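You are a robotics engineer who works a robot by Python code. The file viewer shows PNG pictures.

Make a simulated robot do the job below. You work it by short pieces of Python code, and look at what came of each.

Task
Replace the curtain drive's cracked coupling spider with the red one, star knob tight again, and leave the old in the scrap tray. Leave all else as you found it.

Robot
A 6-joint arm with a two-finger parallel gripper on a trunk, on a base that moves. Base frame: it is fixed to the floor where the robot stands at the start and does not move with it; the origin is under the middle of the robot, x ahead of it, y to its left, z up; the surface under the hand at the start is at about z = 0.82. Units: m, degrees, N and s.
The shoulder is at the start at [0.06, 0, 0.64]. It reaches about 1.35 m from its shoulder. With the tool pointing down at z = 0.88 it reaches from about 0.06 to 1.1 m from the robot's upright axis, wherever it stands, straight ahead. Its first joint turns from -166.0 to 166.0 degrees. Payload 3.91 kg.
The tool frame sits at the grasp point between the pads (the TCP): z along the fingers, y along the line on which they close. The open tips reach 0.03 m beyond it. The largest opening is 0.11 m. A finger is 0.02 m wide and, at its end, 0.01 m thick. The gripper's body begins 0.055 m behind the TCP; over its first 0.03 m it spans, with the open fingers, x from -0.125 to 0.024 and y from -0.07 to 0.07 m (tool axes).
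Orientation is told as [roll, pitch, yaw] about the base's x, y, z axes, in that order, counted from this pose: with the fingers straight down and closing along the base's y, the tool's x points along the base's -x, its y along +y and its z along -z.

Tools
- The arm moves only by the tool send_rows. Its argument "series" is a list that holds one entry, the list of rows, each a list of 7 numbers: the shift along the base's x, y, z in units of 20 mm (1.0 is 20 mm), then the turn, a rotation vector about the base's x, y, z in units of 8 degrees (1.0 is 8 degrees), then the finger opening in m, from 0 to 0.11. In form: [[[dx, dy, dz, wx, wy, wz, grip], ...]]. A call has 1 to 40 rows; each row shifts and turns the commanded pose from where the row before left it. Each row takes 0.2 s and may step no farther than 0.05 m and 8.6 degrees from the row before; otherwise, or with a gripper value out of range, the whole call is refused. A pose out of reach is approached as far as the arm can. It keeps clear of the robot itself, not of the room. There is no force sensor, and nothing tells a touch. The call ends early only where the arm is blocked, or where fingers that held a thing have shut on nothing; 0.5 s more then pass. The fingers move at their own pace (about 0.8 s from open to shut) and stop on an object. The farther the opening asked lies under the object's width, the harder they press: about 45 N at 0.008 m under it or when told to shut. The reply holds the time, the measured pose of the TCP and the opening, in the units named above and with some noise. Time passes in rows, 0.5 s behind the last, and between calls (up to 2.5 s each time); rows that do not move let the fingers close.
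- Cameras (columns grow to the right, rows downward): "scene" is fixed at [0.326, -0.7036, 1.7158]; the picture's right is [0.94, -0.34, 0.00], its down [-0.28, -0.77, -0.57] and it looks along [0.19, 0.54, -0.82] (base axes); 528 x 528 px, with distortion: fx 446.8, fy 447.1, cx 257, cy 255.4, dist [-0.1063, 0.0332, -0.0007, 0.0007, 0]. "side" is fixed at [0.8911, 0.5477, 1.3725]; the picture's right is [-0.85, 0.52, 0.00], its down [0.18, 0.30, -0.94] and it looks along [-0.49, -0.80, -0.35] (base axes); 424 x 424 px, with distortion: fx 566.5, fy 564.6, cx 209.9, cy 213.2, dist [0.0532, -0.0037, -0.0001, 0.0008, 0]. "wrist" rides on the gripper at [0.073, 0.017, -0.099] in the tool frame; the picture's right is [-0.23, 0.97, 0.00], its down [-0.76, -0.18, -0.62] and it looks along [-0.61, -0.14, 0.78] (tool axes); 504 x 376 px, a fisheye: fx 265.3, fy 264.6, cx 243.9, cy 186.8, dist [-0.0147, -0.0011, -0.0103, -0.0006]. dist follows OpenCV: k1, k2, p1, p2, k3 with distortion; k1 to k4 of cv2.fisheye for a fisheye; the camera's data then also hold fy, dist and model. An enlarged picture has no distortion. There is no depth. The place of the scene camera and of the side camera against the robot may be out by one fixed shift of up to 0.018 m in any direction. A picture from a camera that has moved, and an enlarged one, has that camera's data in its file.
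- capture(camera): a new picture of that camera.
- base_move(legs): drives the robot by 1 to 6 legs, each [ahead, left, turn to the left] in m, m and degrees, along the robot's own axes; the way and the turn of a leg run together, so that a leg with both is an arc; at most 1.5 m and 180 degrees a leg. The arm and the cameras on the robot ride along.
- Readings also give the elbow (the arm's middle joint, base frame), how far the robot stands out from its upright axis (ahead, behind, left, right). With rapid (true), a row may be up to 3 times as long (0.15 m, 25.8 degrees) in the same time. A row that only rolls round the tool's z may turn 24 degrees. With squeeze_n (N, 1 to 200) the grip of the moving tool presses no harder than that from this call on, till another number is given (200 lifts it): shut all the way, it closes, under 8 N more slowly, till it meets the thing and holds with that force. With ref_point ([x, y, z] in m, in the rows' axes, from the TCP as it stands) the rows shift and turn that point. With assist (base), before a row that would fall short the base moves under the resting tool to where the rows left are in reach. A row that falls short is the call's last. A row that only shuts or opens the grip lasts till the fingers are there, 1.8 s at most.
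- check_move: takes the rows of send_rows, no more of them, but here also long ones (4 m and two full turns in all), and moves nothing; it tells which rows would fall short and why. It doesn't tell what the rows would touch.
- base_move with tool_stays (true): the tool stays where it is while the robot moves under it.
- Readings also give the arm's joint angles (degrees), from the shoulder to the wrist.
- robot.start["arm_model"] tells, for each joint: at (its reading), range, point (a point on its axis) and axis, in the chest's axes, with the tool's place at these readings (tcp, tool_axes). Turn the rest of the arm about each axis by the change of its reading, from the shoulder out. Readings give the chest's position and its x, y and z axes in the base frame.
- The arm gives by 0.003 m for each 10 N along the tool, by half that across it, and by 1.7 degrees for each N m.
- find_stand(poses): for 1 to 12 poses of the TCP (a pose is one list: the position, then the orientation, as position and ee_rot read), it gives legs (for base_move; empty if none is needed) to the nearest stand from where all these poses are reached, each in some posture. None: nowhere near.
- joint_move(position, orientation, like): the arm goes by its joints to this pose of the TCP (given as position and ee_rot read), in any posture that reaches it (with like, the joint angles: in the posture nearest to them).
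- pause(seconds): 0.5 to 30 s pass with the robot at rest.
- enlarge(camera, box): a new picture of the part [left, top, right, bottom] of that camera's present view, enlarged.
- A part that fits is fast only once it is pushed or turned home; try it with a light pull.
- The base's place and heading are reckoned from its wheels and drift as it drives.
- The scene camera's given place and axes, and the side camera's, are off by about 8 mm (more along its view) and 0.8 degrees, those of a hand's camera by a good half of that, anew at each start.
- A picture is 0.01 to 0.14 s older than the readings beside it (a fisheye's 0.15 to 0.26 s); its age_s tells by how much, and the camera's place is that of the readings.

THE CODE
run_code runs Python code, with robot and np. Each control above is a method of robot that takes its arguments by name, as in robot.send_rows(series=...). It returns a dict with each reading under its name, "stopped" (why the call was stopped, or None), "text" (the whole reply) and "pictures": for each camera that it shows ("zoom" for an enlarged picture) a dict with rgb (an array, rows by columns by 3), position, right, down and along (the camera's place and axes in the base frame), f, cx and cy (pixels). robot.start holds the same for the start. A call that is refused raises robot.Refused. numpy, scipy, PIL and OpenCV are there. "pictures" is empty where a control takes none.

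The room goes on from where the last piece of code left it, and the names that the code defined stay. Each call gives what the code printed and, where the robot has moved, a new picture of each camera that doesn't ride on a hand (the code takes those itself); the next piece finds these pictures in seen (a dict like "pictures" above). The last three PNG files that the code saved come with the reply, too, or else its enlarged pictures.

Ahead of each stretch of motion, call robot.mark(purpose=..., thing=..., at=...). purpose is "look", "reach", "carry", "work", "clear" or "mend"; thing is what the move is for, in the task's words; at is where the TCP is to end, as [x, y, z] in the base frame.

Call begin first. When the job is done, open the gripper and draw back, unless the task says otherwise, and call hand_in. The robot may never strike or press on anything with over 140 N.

Request:
begin()

```text
The code runs in /workdir/runs/start0.
t: 0.0
position: [0.5199, 0.1901, 1.1714]
ee_rot: [0.0, -0.1, 0.0]
gripper_width: 0.1102
joint angles: [-22.5, -7.8, 0.0, 87.2, 0.0, 100.5, 22.5]
elbow: [0.0276, -0.0148, 1.2339]
robot x, y, heading: [-0.0024, 0.0006, 0.0]
stands out: [0.648, 0.305, 0.305, 0.305]
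chest position: [0.0611, -0.0001, 0.6404]
chest axes: [[1.0, 0.0, -0.0022], [0.0, 1.0, -0.0005], [0.0022, 0.0005, 1.0]]
at 0 s; pictures: scene, side
```

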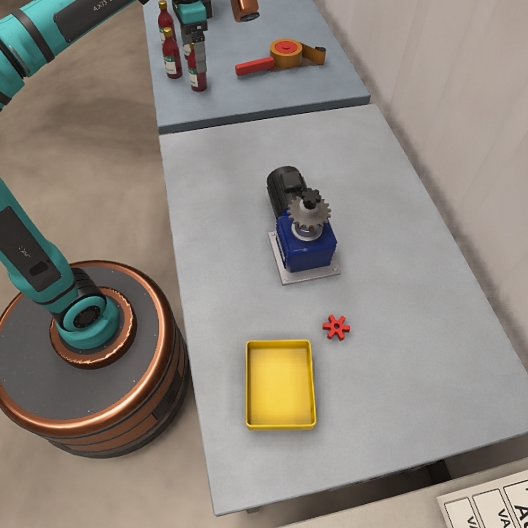

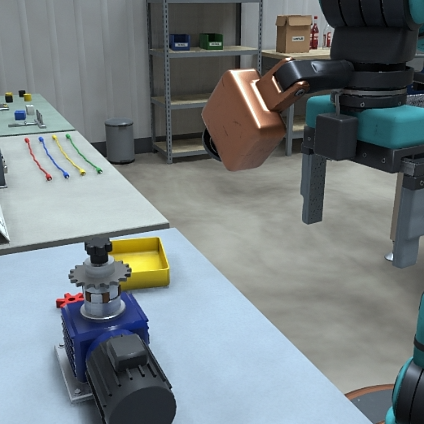

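```python
from PIL import Image
import cv2
print(robot.start.keys())
print(robot.start['arm_model'])
def save(p,name,scale=1):
    im=Image.fromarray(p['rgb'])
    if scale!=1: im=im.resize((int(im.width*scale),int(im.height*scale)),Image.LANCZOS)
    im.save(name)
z1=robot.enlarge(camera='scene',box=[255,160,375,290])
z2=robot.enlarge(camera='side',box=[50,225,150,325])
w=robot.capture(camera='wrist')
print(z1['text'])
print({k:(v if k!='rgb' else v.shape) for k,v in z1['pictures']['zoom'].items()})
print({k:(v if k!='rgb' else v.shape) for k,v in z2['pictures']['zoom'].items()})
print({k:(v if k!='rgb' else v.shape) for k,v in w['pictures']['wrist'].items()})
save(z1['pictures']['zoom'],'a.png');save(z2['pictures']['zoom'],'b.png');save(w['pictures']['wrist'],'c.png',2)
```

```text
dict_keys(['stopped', 'text', 't', 'position', 'ee_rot', 'gripper_width', 'joint angles', 'elbow', 'robot x, y, heading', 'stands out', 'chest position', 'chest axes', 'pictures', 'arm_model'])
{'at': [-22.49, -7.76, 0.0, 87.21, -0.03, 100.48, 22.48], 'range': [[-164.0, 164.0], [-84.0, 118.0], [0.0, 0.0], [2.0, 147.0], [-164.0, 164.0], [-115.0, 115.0], [-172.0, 172.0]], 'point': [[-0.0011, -0.0003, -0.1493], [-0.0014, -0.0003, 0.0007], [-0.024, -0.0096, 0.1768], [-0.0344, -0.0137, 0.5942], [0.1167, 0.0488, 0.6721], [0.4545, 0.1887, 0.7411], [0.4548, 0.1888, 0.6711]], 'axis': [[0.0022, 0.0005, -1.0], [-0.3825, 0.9239, -0.0004], [0.0, 0.0, 0.0], [-0.3825, 0.9239, -0.0004], [0.9079, 0.376, 0.1854], [-0.3825, 0.924, -0.0009], [0.0037, 0.0005, -1.0]], 'slides': [False, False, False, False, False, False, False], 'tcp': [0.4553, 0.1888, 0.5361], 'tool_axes': [[-1.0, -0.0001, -0.0037], [-0.0001, 1.0, 0.0005], [0.0037, 0.0005, -1.0]]}
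4.02 times; it has an f, cx and cy of its own
{'position': array([ 0.326 , -0.7036,  1.7158]), 'right': array([ 0.9411, -0.338 ,  0.    ]), 'down': array([-0.2773, -0.7721, -0.5718]), 'along': array([ 0.1933,  0.5381, -0.8204]), 'f': 1796.7, 'cx': 27.9, 'cy': 387.6, 'age_s': 0.082, 'rgb': (528, 528, 3)}
{'position': array([0.8911, 0.5477, 1.3725]), 'right': array([-0.8549,  0.5188,  0.    ]), 'down': array([ 0.1818,  0.2997, -0.9366]), 'along': array([-0.4858, -0.8007, -0.3505]), 'f': 2398.3, 'cx': 675.8, 'cy': -50.0, 'age_s': 0.079, 'rgb': (424, 424, 3)}
{'position': array([0.4462, 0.2068, 1.2712]), 'right': array([ 2.269e-01,  9.740e-01, -9.000e-04]), 'down': array([ 0.7618, -0.1769,  0.6232]), 'along': array([ 0.6069, -0.142 , -0.782 ]), 'f': 265.3, 'cx': 243.9, 'cy': 186.8, 'fy': 264.6, 'dist': array([-0.0147, -0.0011, -0.0103, -0.0006]), 'model': 'fisheye', 'age_s': 0.222, 'rgb': (376, 504, 3)}
at 0 s; pictures: a.png, b.png, c.png
```

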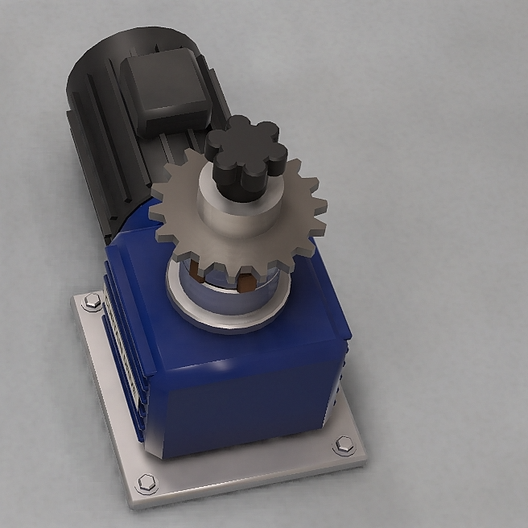

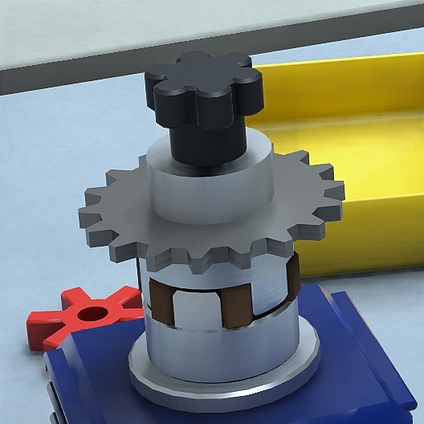

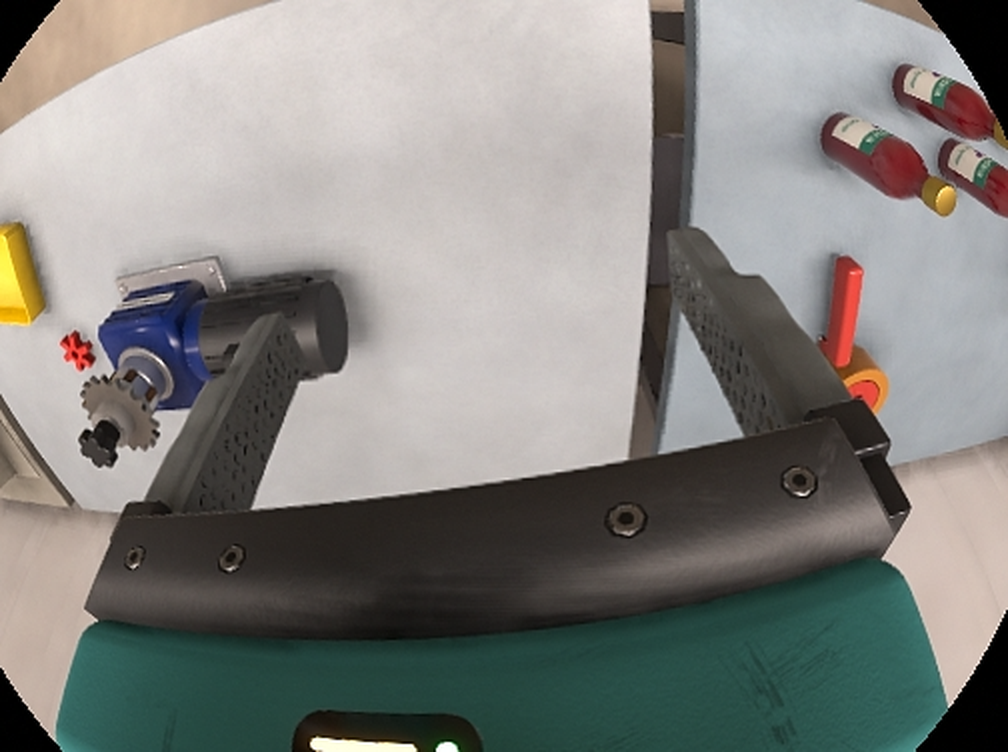

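```python
def Z(cam,box):
    return robot.enlarge(camera=cam,box=box)['pictures']['zoom']
s1=Z('scene',[268,176,352,260])
d1=Z('side',[64,228,134,298])
d2=Z('side',[64,262,134,332])
save(s1,'a.png',2);save(d1,'b.png',2);save(d2,'c.png',2)
for p in (s1,d1,d2): print({k:(v if k!='rgb' else v.shape) for k,v in p.items()})
```

```text
{'position': array([ 0.326 , -0.7036,  1.7158]), 'right': array([ 0.9411, -0.338 ,  0.    ]), 'down': array([-0.2773, -0.7721, -0.5718]), 'along': array([ 0.1933,  0.5381, -0.8204]), 'f': 2784.8, 'cx': -68.5, 'cy': 498.4, 'age_s': 0.082, 'rgb': (528, 528, 3)}
{'position': array([0.8911, 0.5477, 1.3725]), 'right': array([-0.8549,  0.5188,  0.    ]), 'down': array([ 0.1818,  0.2997, -0.9366]), 'along': array([-0.4858, -0.8007, -0.3505]), 'f': 3422.6, 'cx': 880.3, 'cy': -89.4, 'age_s': 0.079, 'rgb': (424, 424, 3)}
{'position': array([0.8911, 0.5477, 1.3725]), 'right': array([-0.8549,  0.5188,  0.    ]), 'down': array([ 0.1818,  0.2997, -0.9366]), 'along': array([-0.4858, -0.8007, -0.3505]), 'f': 3430.5, 'cx': 881.4, 'cy': -295.7, 'age_s': 0.079, 'rgb': (424, 424, 3)}
at 0 s; pictures: a.png, b.png, c.png
```

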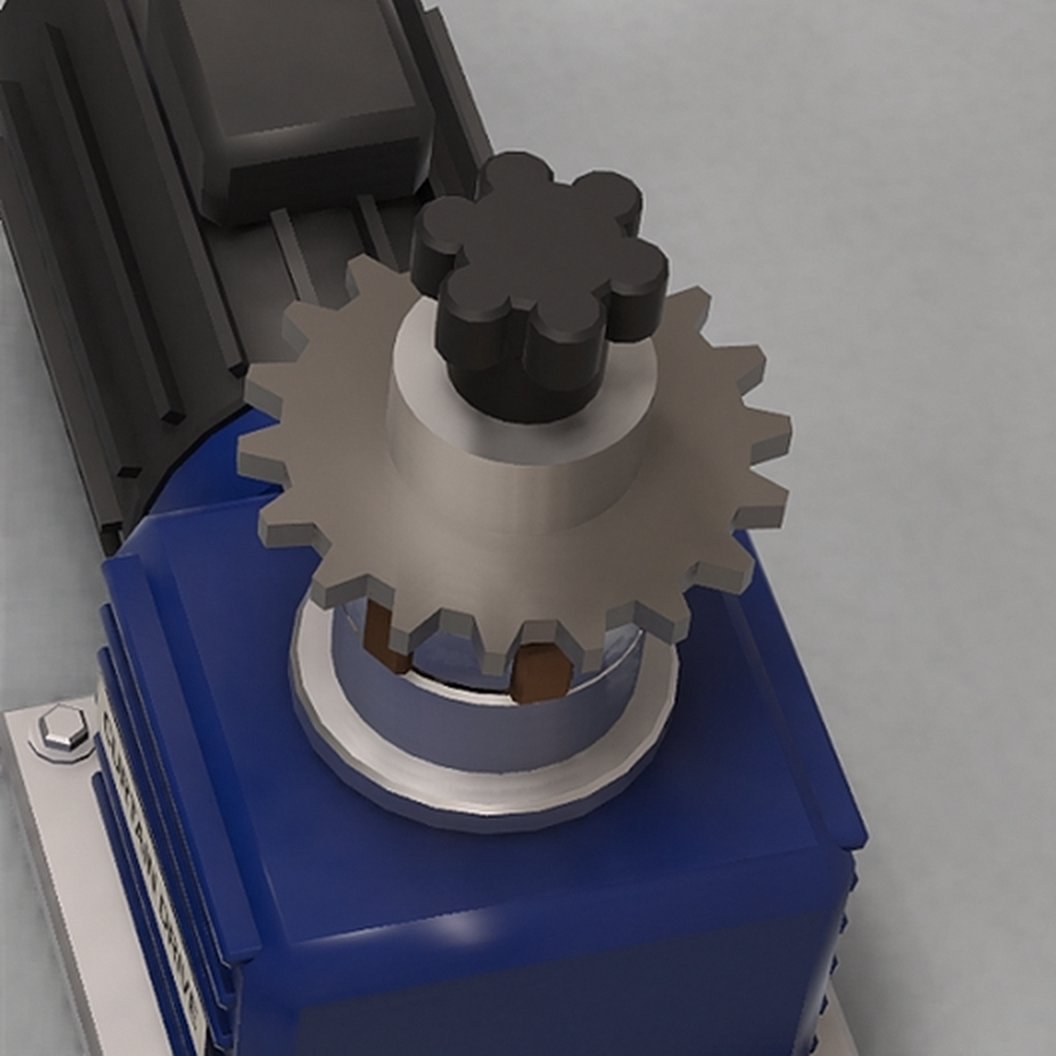

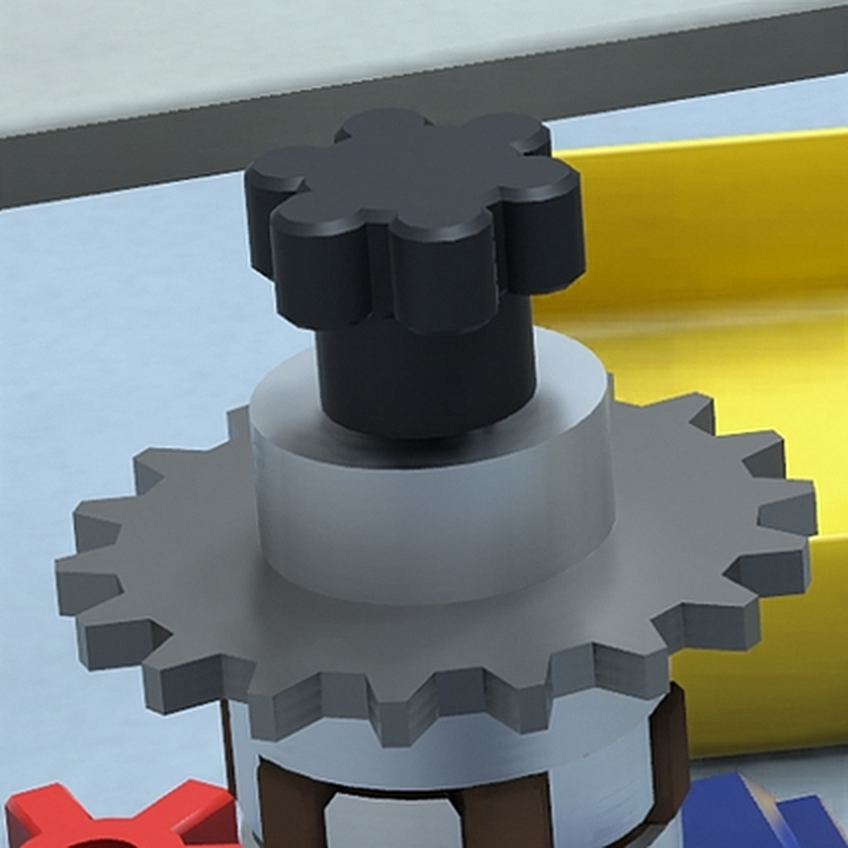

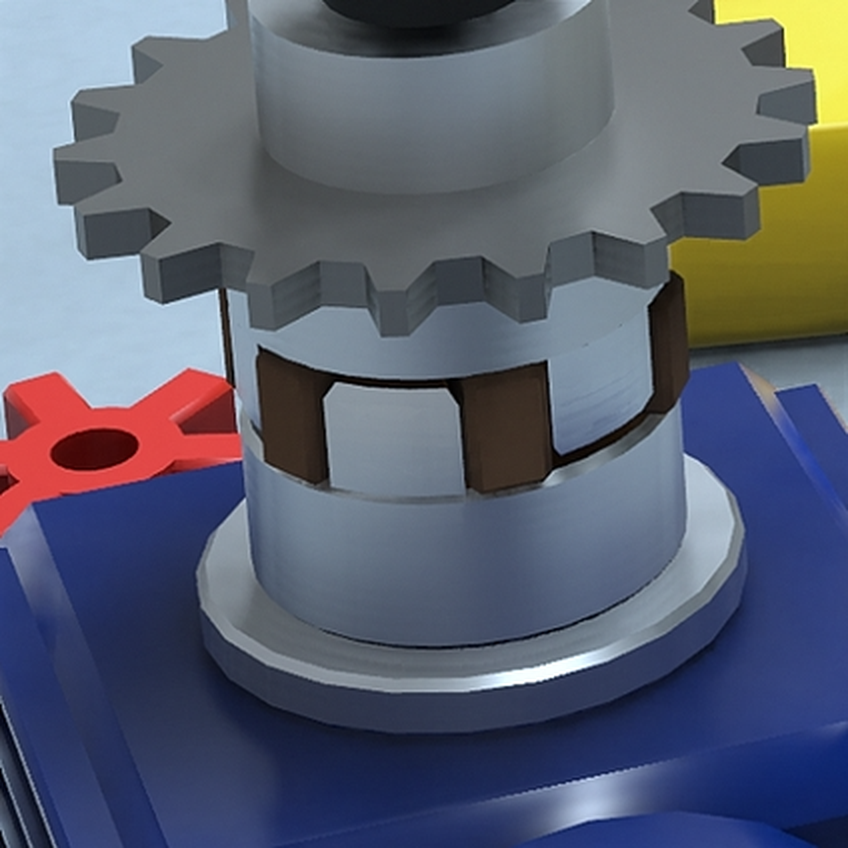

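```python
s2=Z('scene',[294,285,378,369])
s3=Z('scene',[160,0,244,84])
d3=Z('side',[284,140,424,280])
save(s2,'a.png',2);save(s3,'b.png',2);save(d3,'c.png',2)
for p in (s2,s3,d3): print({k:(v if k!='rgb' else v.shape) for k,v in p.items()})
```

```text
{'position': array([ 0.326 , -0.7036,  1.7158]), 'right': array([ 0.9411, -0.338 ,  0.    ]), 'down': array([-0.2773, -0.7721, -0.5718]), 'along': array([ 0.1933,  0.5381, -0.8204]), 'f': 2752.6, 'cx': -228.4, 'cy': -182.1, 'age_s': 0.082, 'rgb': (528, 528, 3)}
{'position': array([ 0.326 , -0.7036,  1.7158]), 'right': array([ 0.9411, -0.338 ,  0.    ]), 'down': array([-0.2773, -0.7721, -0.5718]), 'along': array([ 0.1933,  0.5381, -0.8204]), 'f': 2592.1, 'cx': 594.7, 'cy': 1536.4, 'age_s': 0.082, 'rgb': (528, 528, 3)}
{'position': array([0.8911, 0.5477, 1.3725]), 'right': array([-0.8549,  0.5188,  0.    ]), 'down': array([ 0.1818,  0.2997, -0.9366]), 'along': array([-0.4858, -0.8007, -0.3505]), 'f': 1713.3, 'cx': -220.9, 'cy': 221.5, 'age_s': 0.079, 'rgb': (424, 424, 3)}
at 0 s; pictures: a.png, b.png, c.png
```

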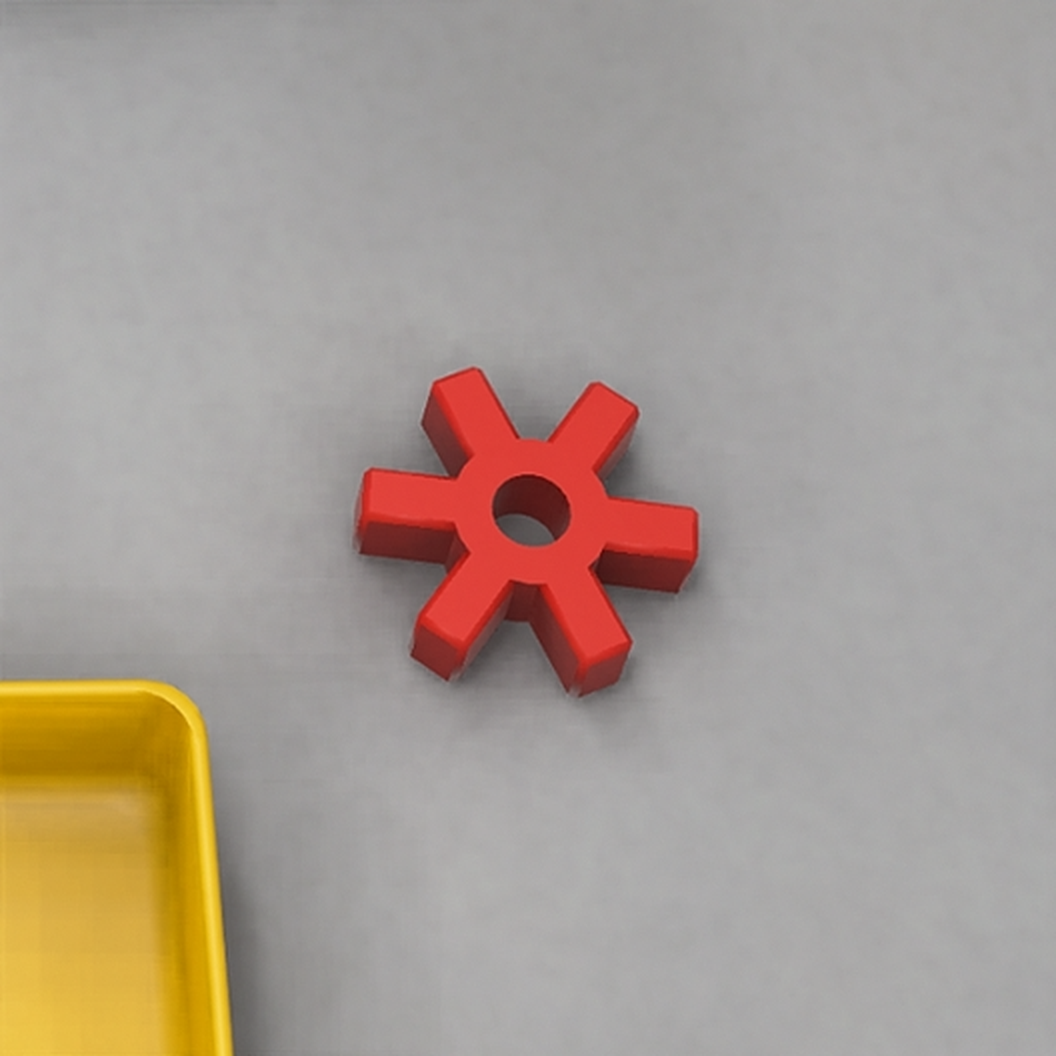

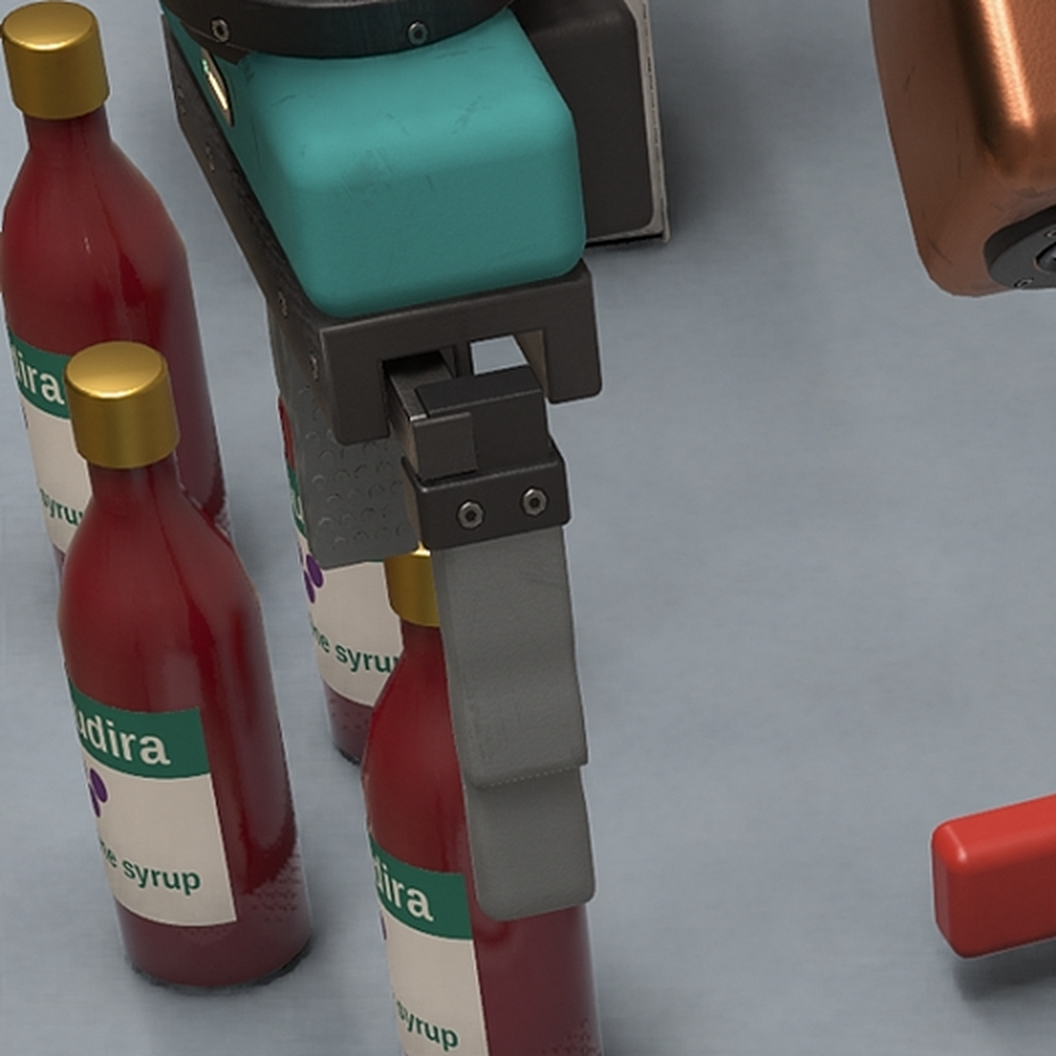

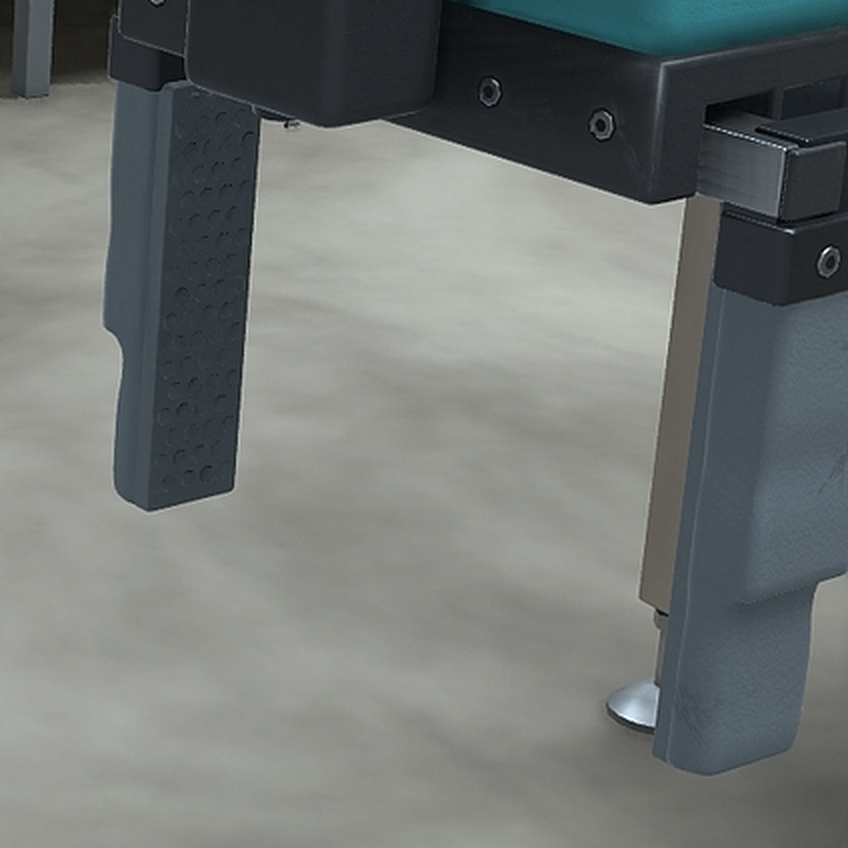

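```python
from scipy.spatial.transform import Rotation as Rot
from scipy.optimize import least_squares
np.set_printoptions(precision=4,suppress=True,linewidth=150)
def camR(p): return np.array([p['right'],p['down'],p['along']],float)
def ray(p,u,v):
    fy=p.get('fy',p['f'])
    if 'dist' in p:
        K=np.array([[p['f'],0,p['cx']],[0,fy,p['cy']],[0,0,1.]])
        pt=np.array([[[u,v]]],float)
        if p.get('model')=='fisheye': x,y=cv2.fisheye.undistortPoints(pt,K,np.array(p['dist'],float))[0,0]
        else: x,y=cv2.undistortPoints(pt,K,np.array(p['dist'],float))[0,0]
    else: x,y=(u-p['cx'])/p['f'],(v-p['cy'])/fy
    d=camR(p).T@np.array([x,y,1.]); return np.array(p['position'],float),d/np.linalg.norm(d)
def proj(p,X):
    X=np.atleast_2d(np.array(X,float)); c=(X-np.array(p['position']))@camR(p).T
    fy=p.get('fy',p['f'])
    K=np.array([[p['f'],0,p['cx']],[0,fy,p['cy']],[0,0,1.]])
    if 'dist' in p:
        if p.get('model')=='fisheye': return cv2.fisheye.projectPoints(c[None],np.zeros(3),np.zeros(3),K,np.array(p['dist'],float))[0][0]
        return cv2.projectPoints(c,np.zeros(3),np.zeros(3),K,np.array(p['dist'],float))[0][:,0]
    return np.stack([p['f']*c[:,0]/c[:,2]+p['cx'],fy*c[:,1]/c[:,2]+p['cy']],1)
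def onz(p,u,v,z):
    o,d=ray(p,u,v); return o+d*(z-o[2])/d[2]
def tri(*rs):
    A=np.zeros((3,3));b=np.zeros(3)
    for o,d in rs:
        M=np.eye(3)-np.outer(d,d);A+=M;b+=M@o
    X=np.linalg.solve(A,b)
    return X,[round(float(np.linalg.norm(np.cross(X-o,d))),4) for o,d in rs]
def h(u,v,s=2): return ((u+.5)/s-.5,(v+.5)/s-.5)
P0=np.array(robot.start['position'])
tips=[P0+[sx*.01,sy*.055,-.03] for sy in(-1,1) for sx in (1,-1)]
print('side',proj(d3,tips)*2)
print('scene',proj(s3,tips)*2)
print('scene outer',proj(s3,[P0+[sx*.01,-.065,-.03] for sx in (1,-1)])*2)
w0=w['pictures']['wrist']
print('wrist',proj(w0,tips)*2)
print('knob',tri(ray(s1,*h(541,243)),ray(d1,*h(412,167))))
print('knob3',tri(ray(s1,*h(541,243)),ray(d1,*h(412,167)),ray(w0,*h(96,447))))
print('red',tri(ray(s2,*h(531,510)),ray(d2,*h(94,449))))
print('red3',tri(ray(s2,*h(531,510)),ray(d2,*h(94,449)),ray(w0,*h(75,351))))
wz=Z('wrist',[20,150,110,240]);save(wz,'a.png',2);print({k:(v if k!='rgb' else v.shape) for k,v in wz.items()})
wz2=Z('wrist',[90,120,200,210]);save(wz2,'b.png',2)
wz3=Z('wrist',[300,90,410,180]);save(wz3,'c.png',2)
print(proj(wz2,tips)*2,proj(wz3,tips)*2)
```

```text
side [[111.3523 601.3898]
 [200.5536 577.9251]
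 [601.1021 855.8496]
 [696.3963 823.4582]]
scene [[ 695.799  1048.2839]
 [ 591.9619 1070.124 ]
 [ 535.6538  734.4543]
 [ 437.2499  753.831 ]]
scene outer [[ 711.3404 1078.7397]
 [ 606.9799 1100.8268]]
wrist [[327.4905 359.59  ]
 [302.2259 307.6883]
 [680.4324 292.1903]
 [677.5689 230.7949]]
knob (array([ 0.6389, -0.1667,  1.0513]), [0.0041, 0.0041])
knob3 (array([ 0.6351, -0.1673,  1.0464]), [0.0044, 0.0086, 0.01])
red (array([ 0.6278, -0.3704,  0.8586]), [0.0026, 0.0026])
red3 (array([ 0.6252, -0.37  ,  0.8543]), [0.0023, 0.0067, 0.0076])
{'position': array([0.4462, 0.2068, 1.2712]), 'right': array([ 0.2269,  0.974 , -0.0009]), 'down': array([ 0.7618, -0.1769,  0.6232]), 'along': array([ 0.6069, -0.142 , -0.782 ]), 'f': 802.2, 'cx': 949.1, 'cy': 215.8, 'age_s': 0.222, 'rgb': (504, 504, 3)}
[[ 721.8118  641.8418]
 [ 612.5615  437.6014]
 [2095.2345  374.7638]
 [2097.0561  122.7813]] [[ -946.4786   884.7058]
 [-1045.8806   698.8765]
 [  303.1383   641.7033]
 [  304.7957   412.4355]]
at 0 s; pictures: a.png, b.png, c.png
```

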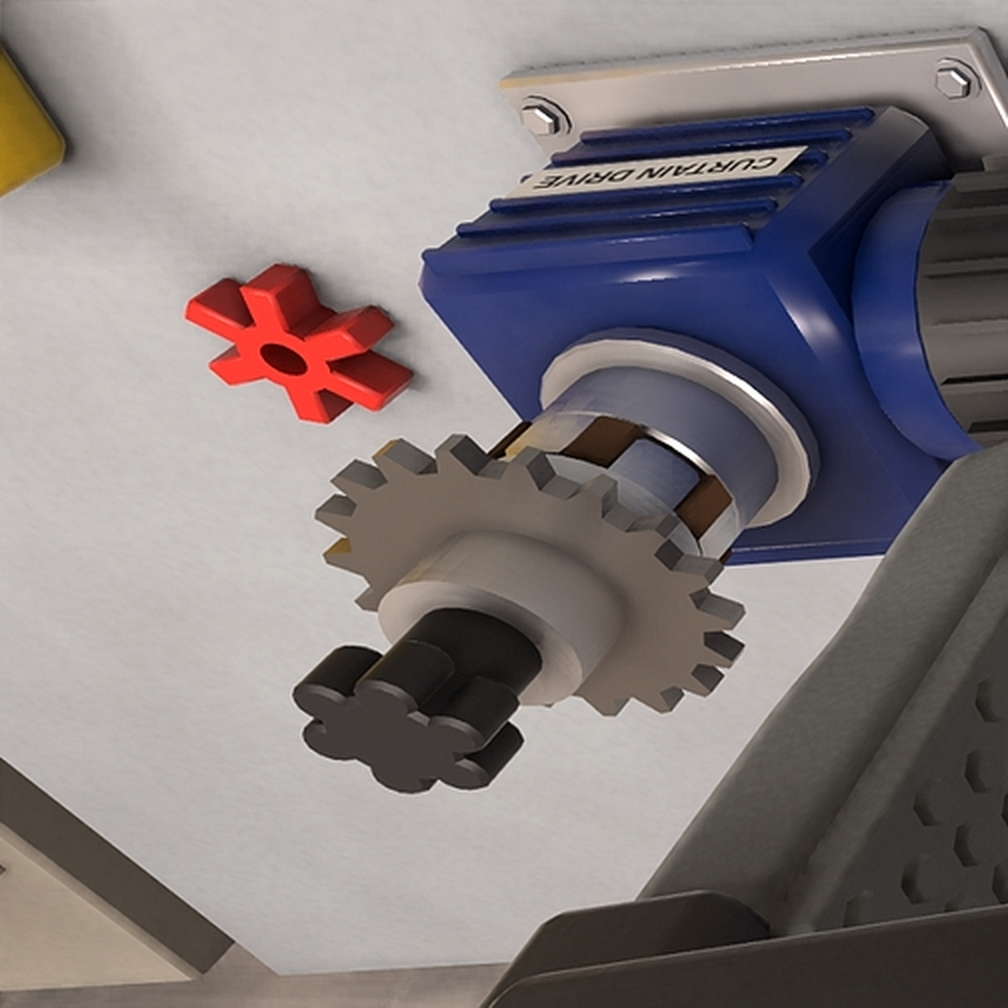

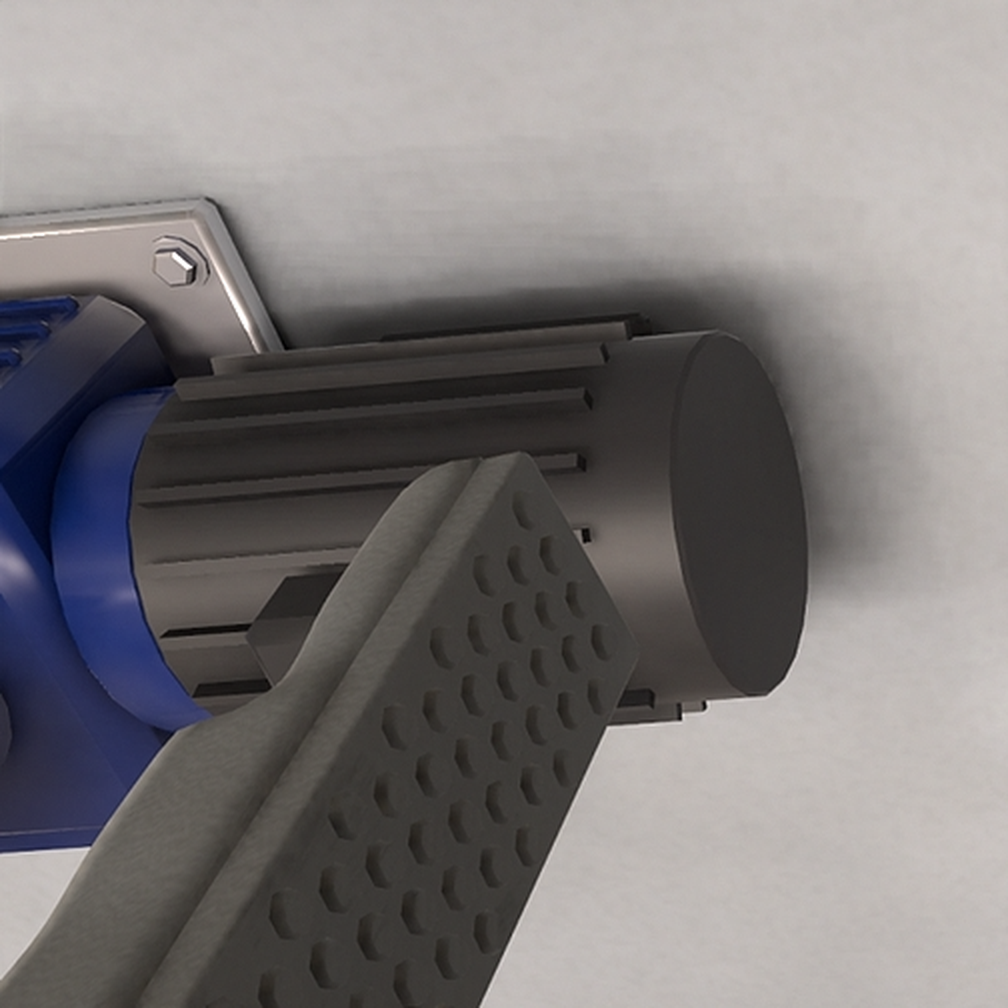

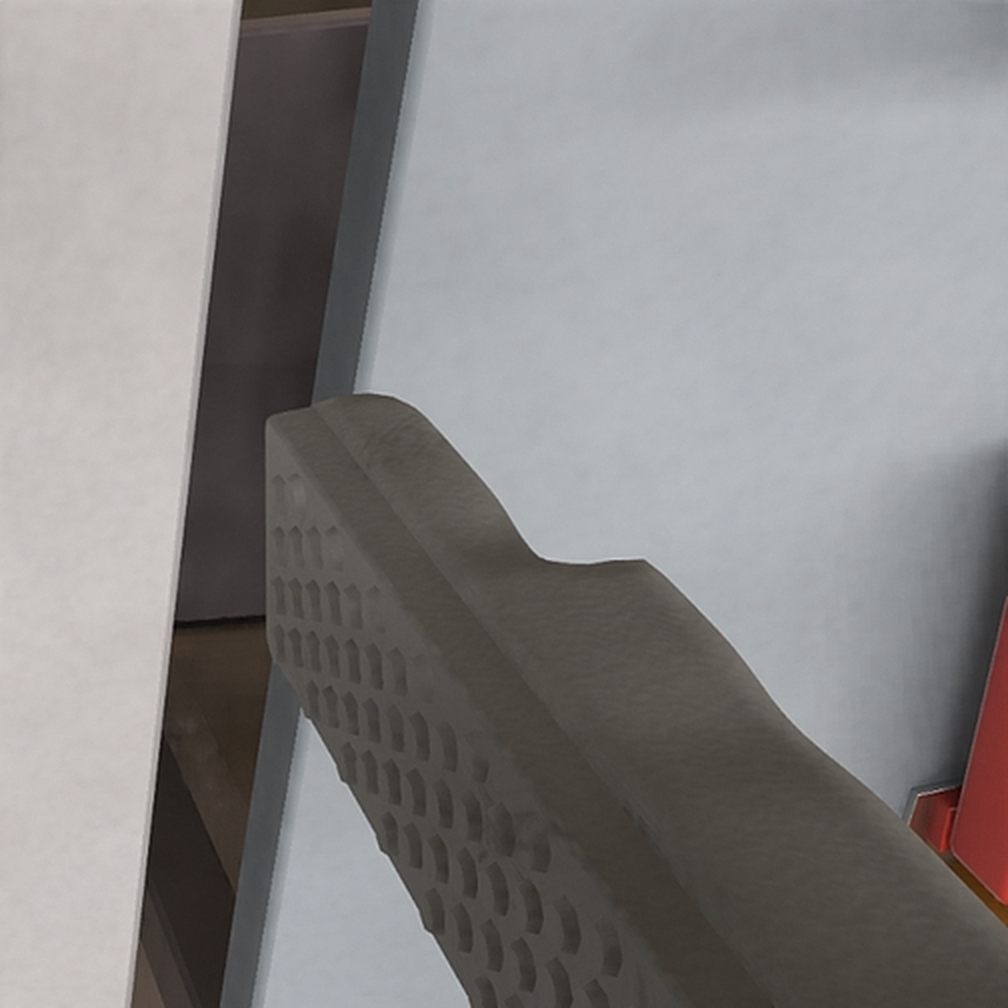

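```python
d4=Z('side',[40,335,110,405]); s4=Z('scene',[262,212,346,296]); d5=Z('side',[105,215,190,300])
save(d4,'a.png',2);save(s4,'b.png',2);save(d5,'c.png',2)
```

```text
at 0 s; pictures: a.png, b.png, c.png
```

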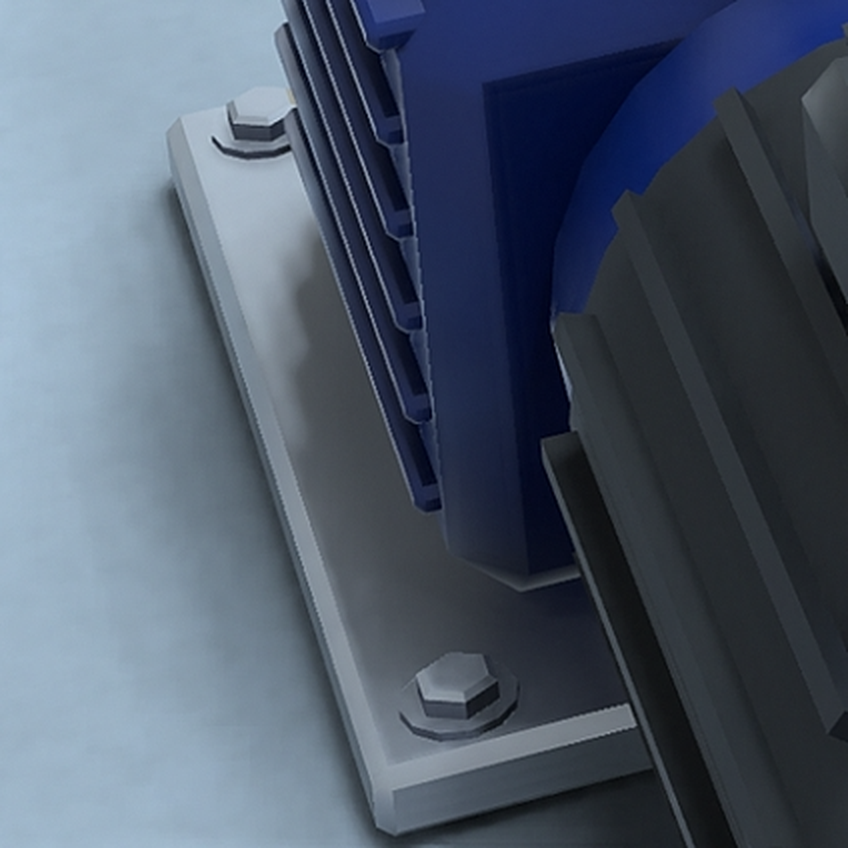

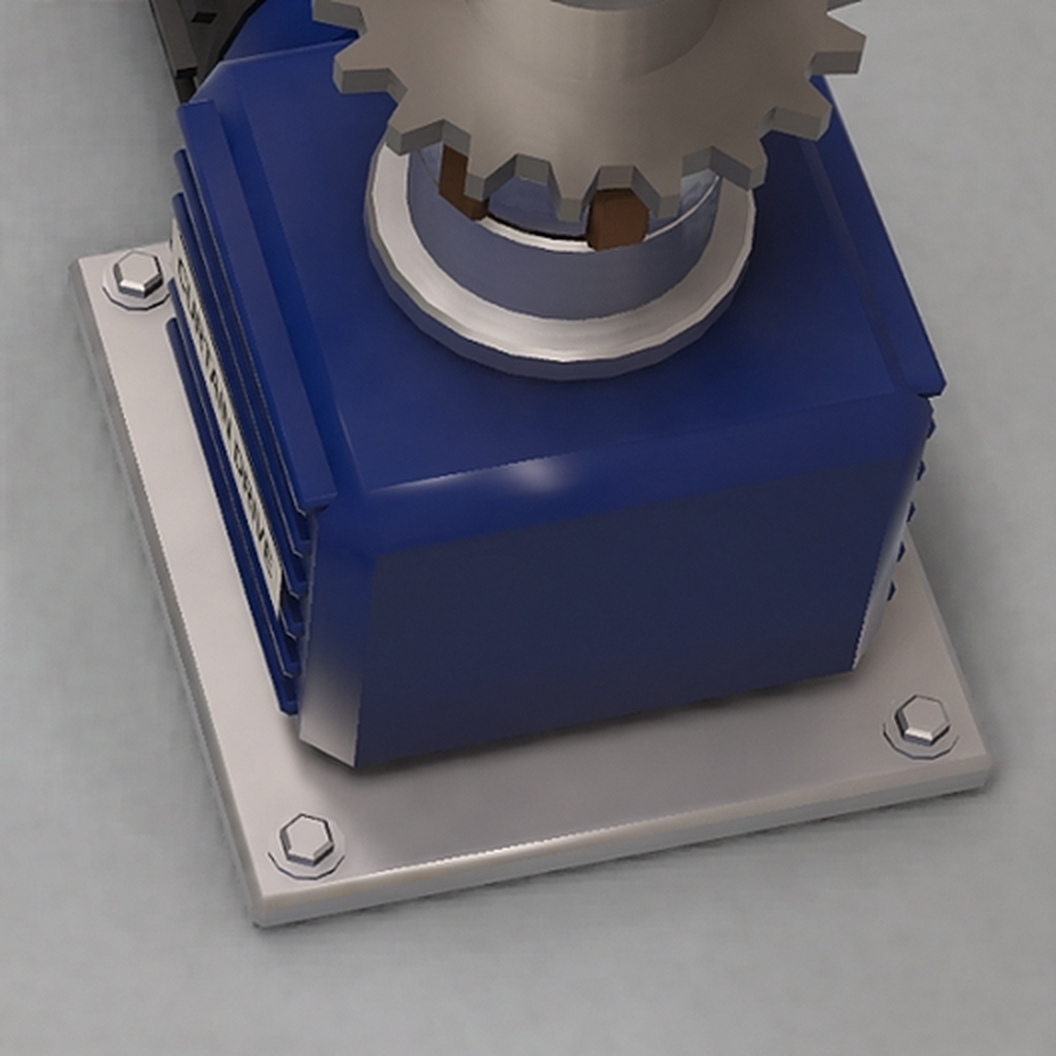

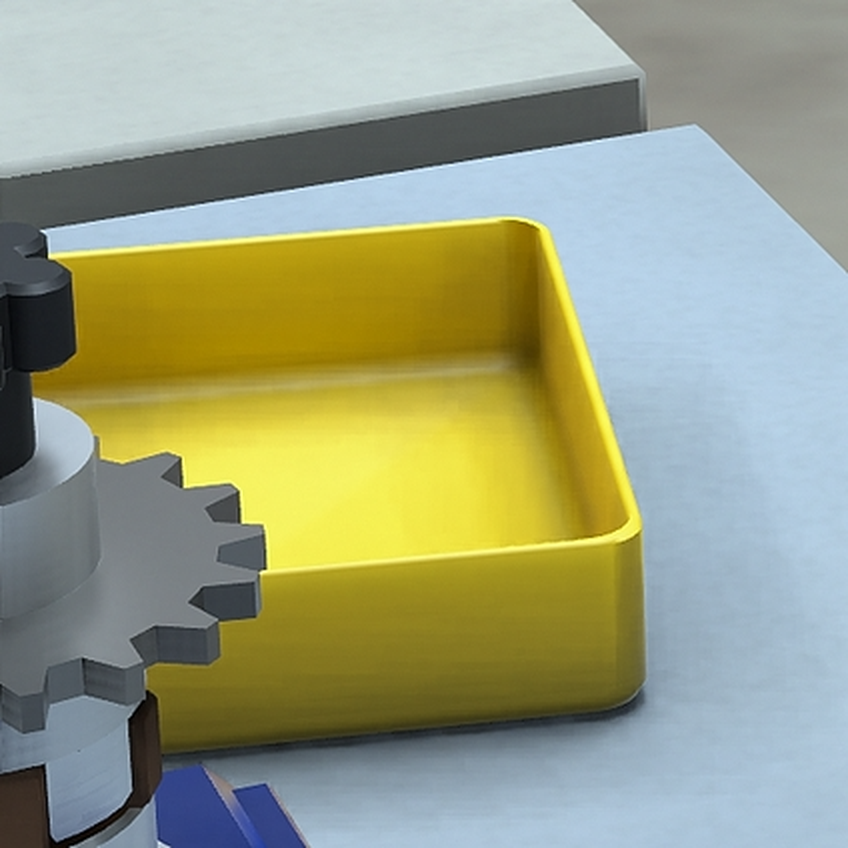

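```python
s5=Z('scene',[190,444,274,528]); save(s5,'a.png',2)
s6=Z('scene',[130,90,214,174]); save(s6,'b.png',2)
d6=Z('side',[190,50,330,190]); save(d6,'c.png',2)
r=robot.capture(camera='side'); print({k:v for k,v in r.items() if k!='pictures'})
```

```text
{'stopped': None, 'text': 'taken', 'taken': ''}
at 0 s; pictures: a.png, b.png, c.png
```

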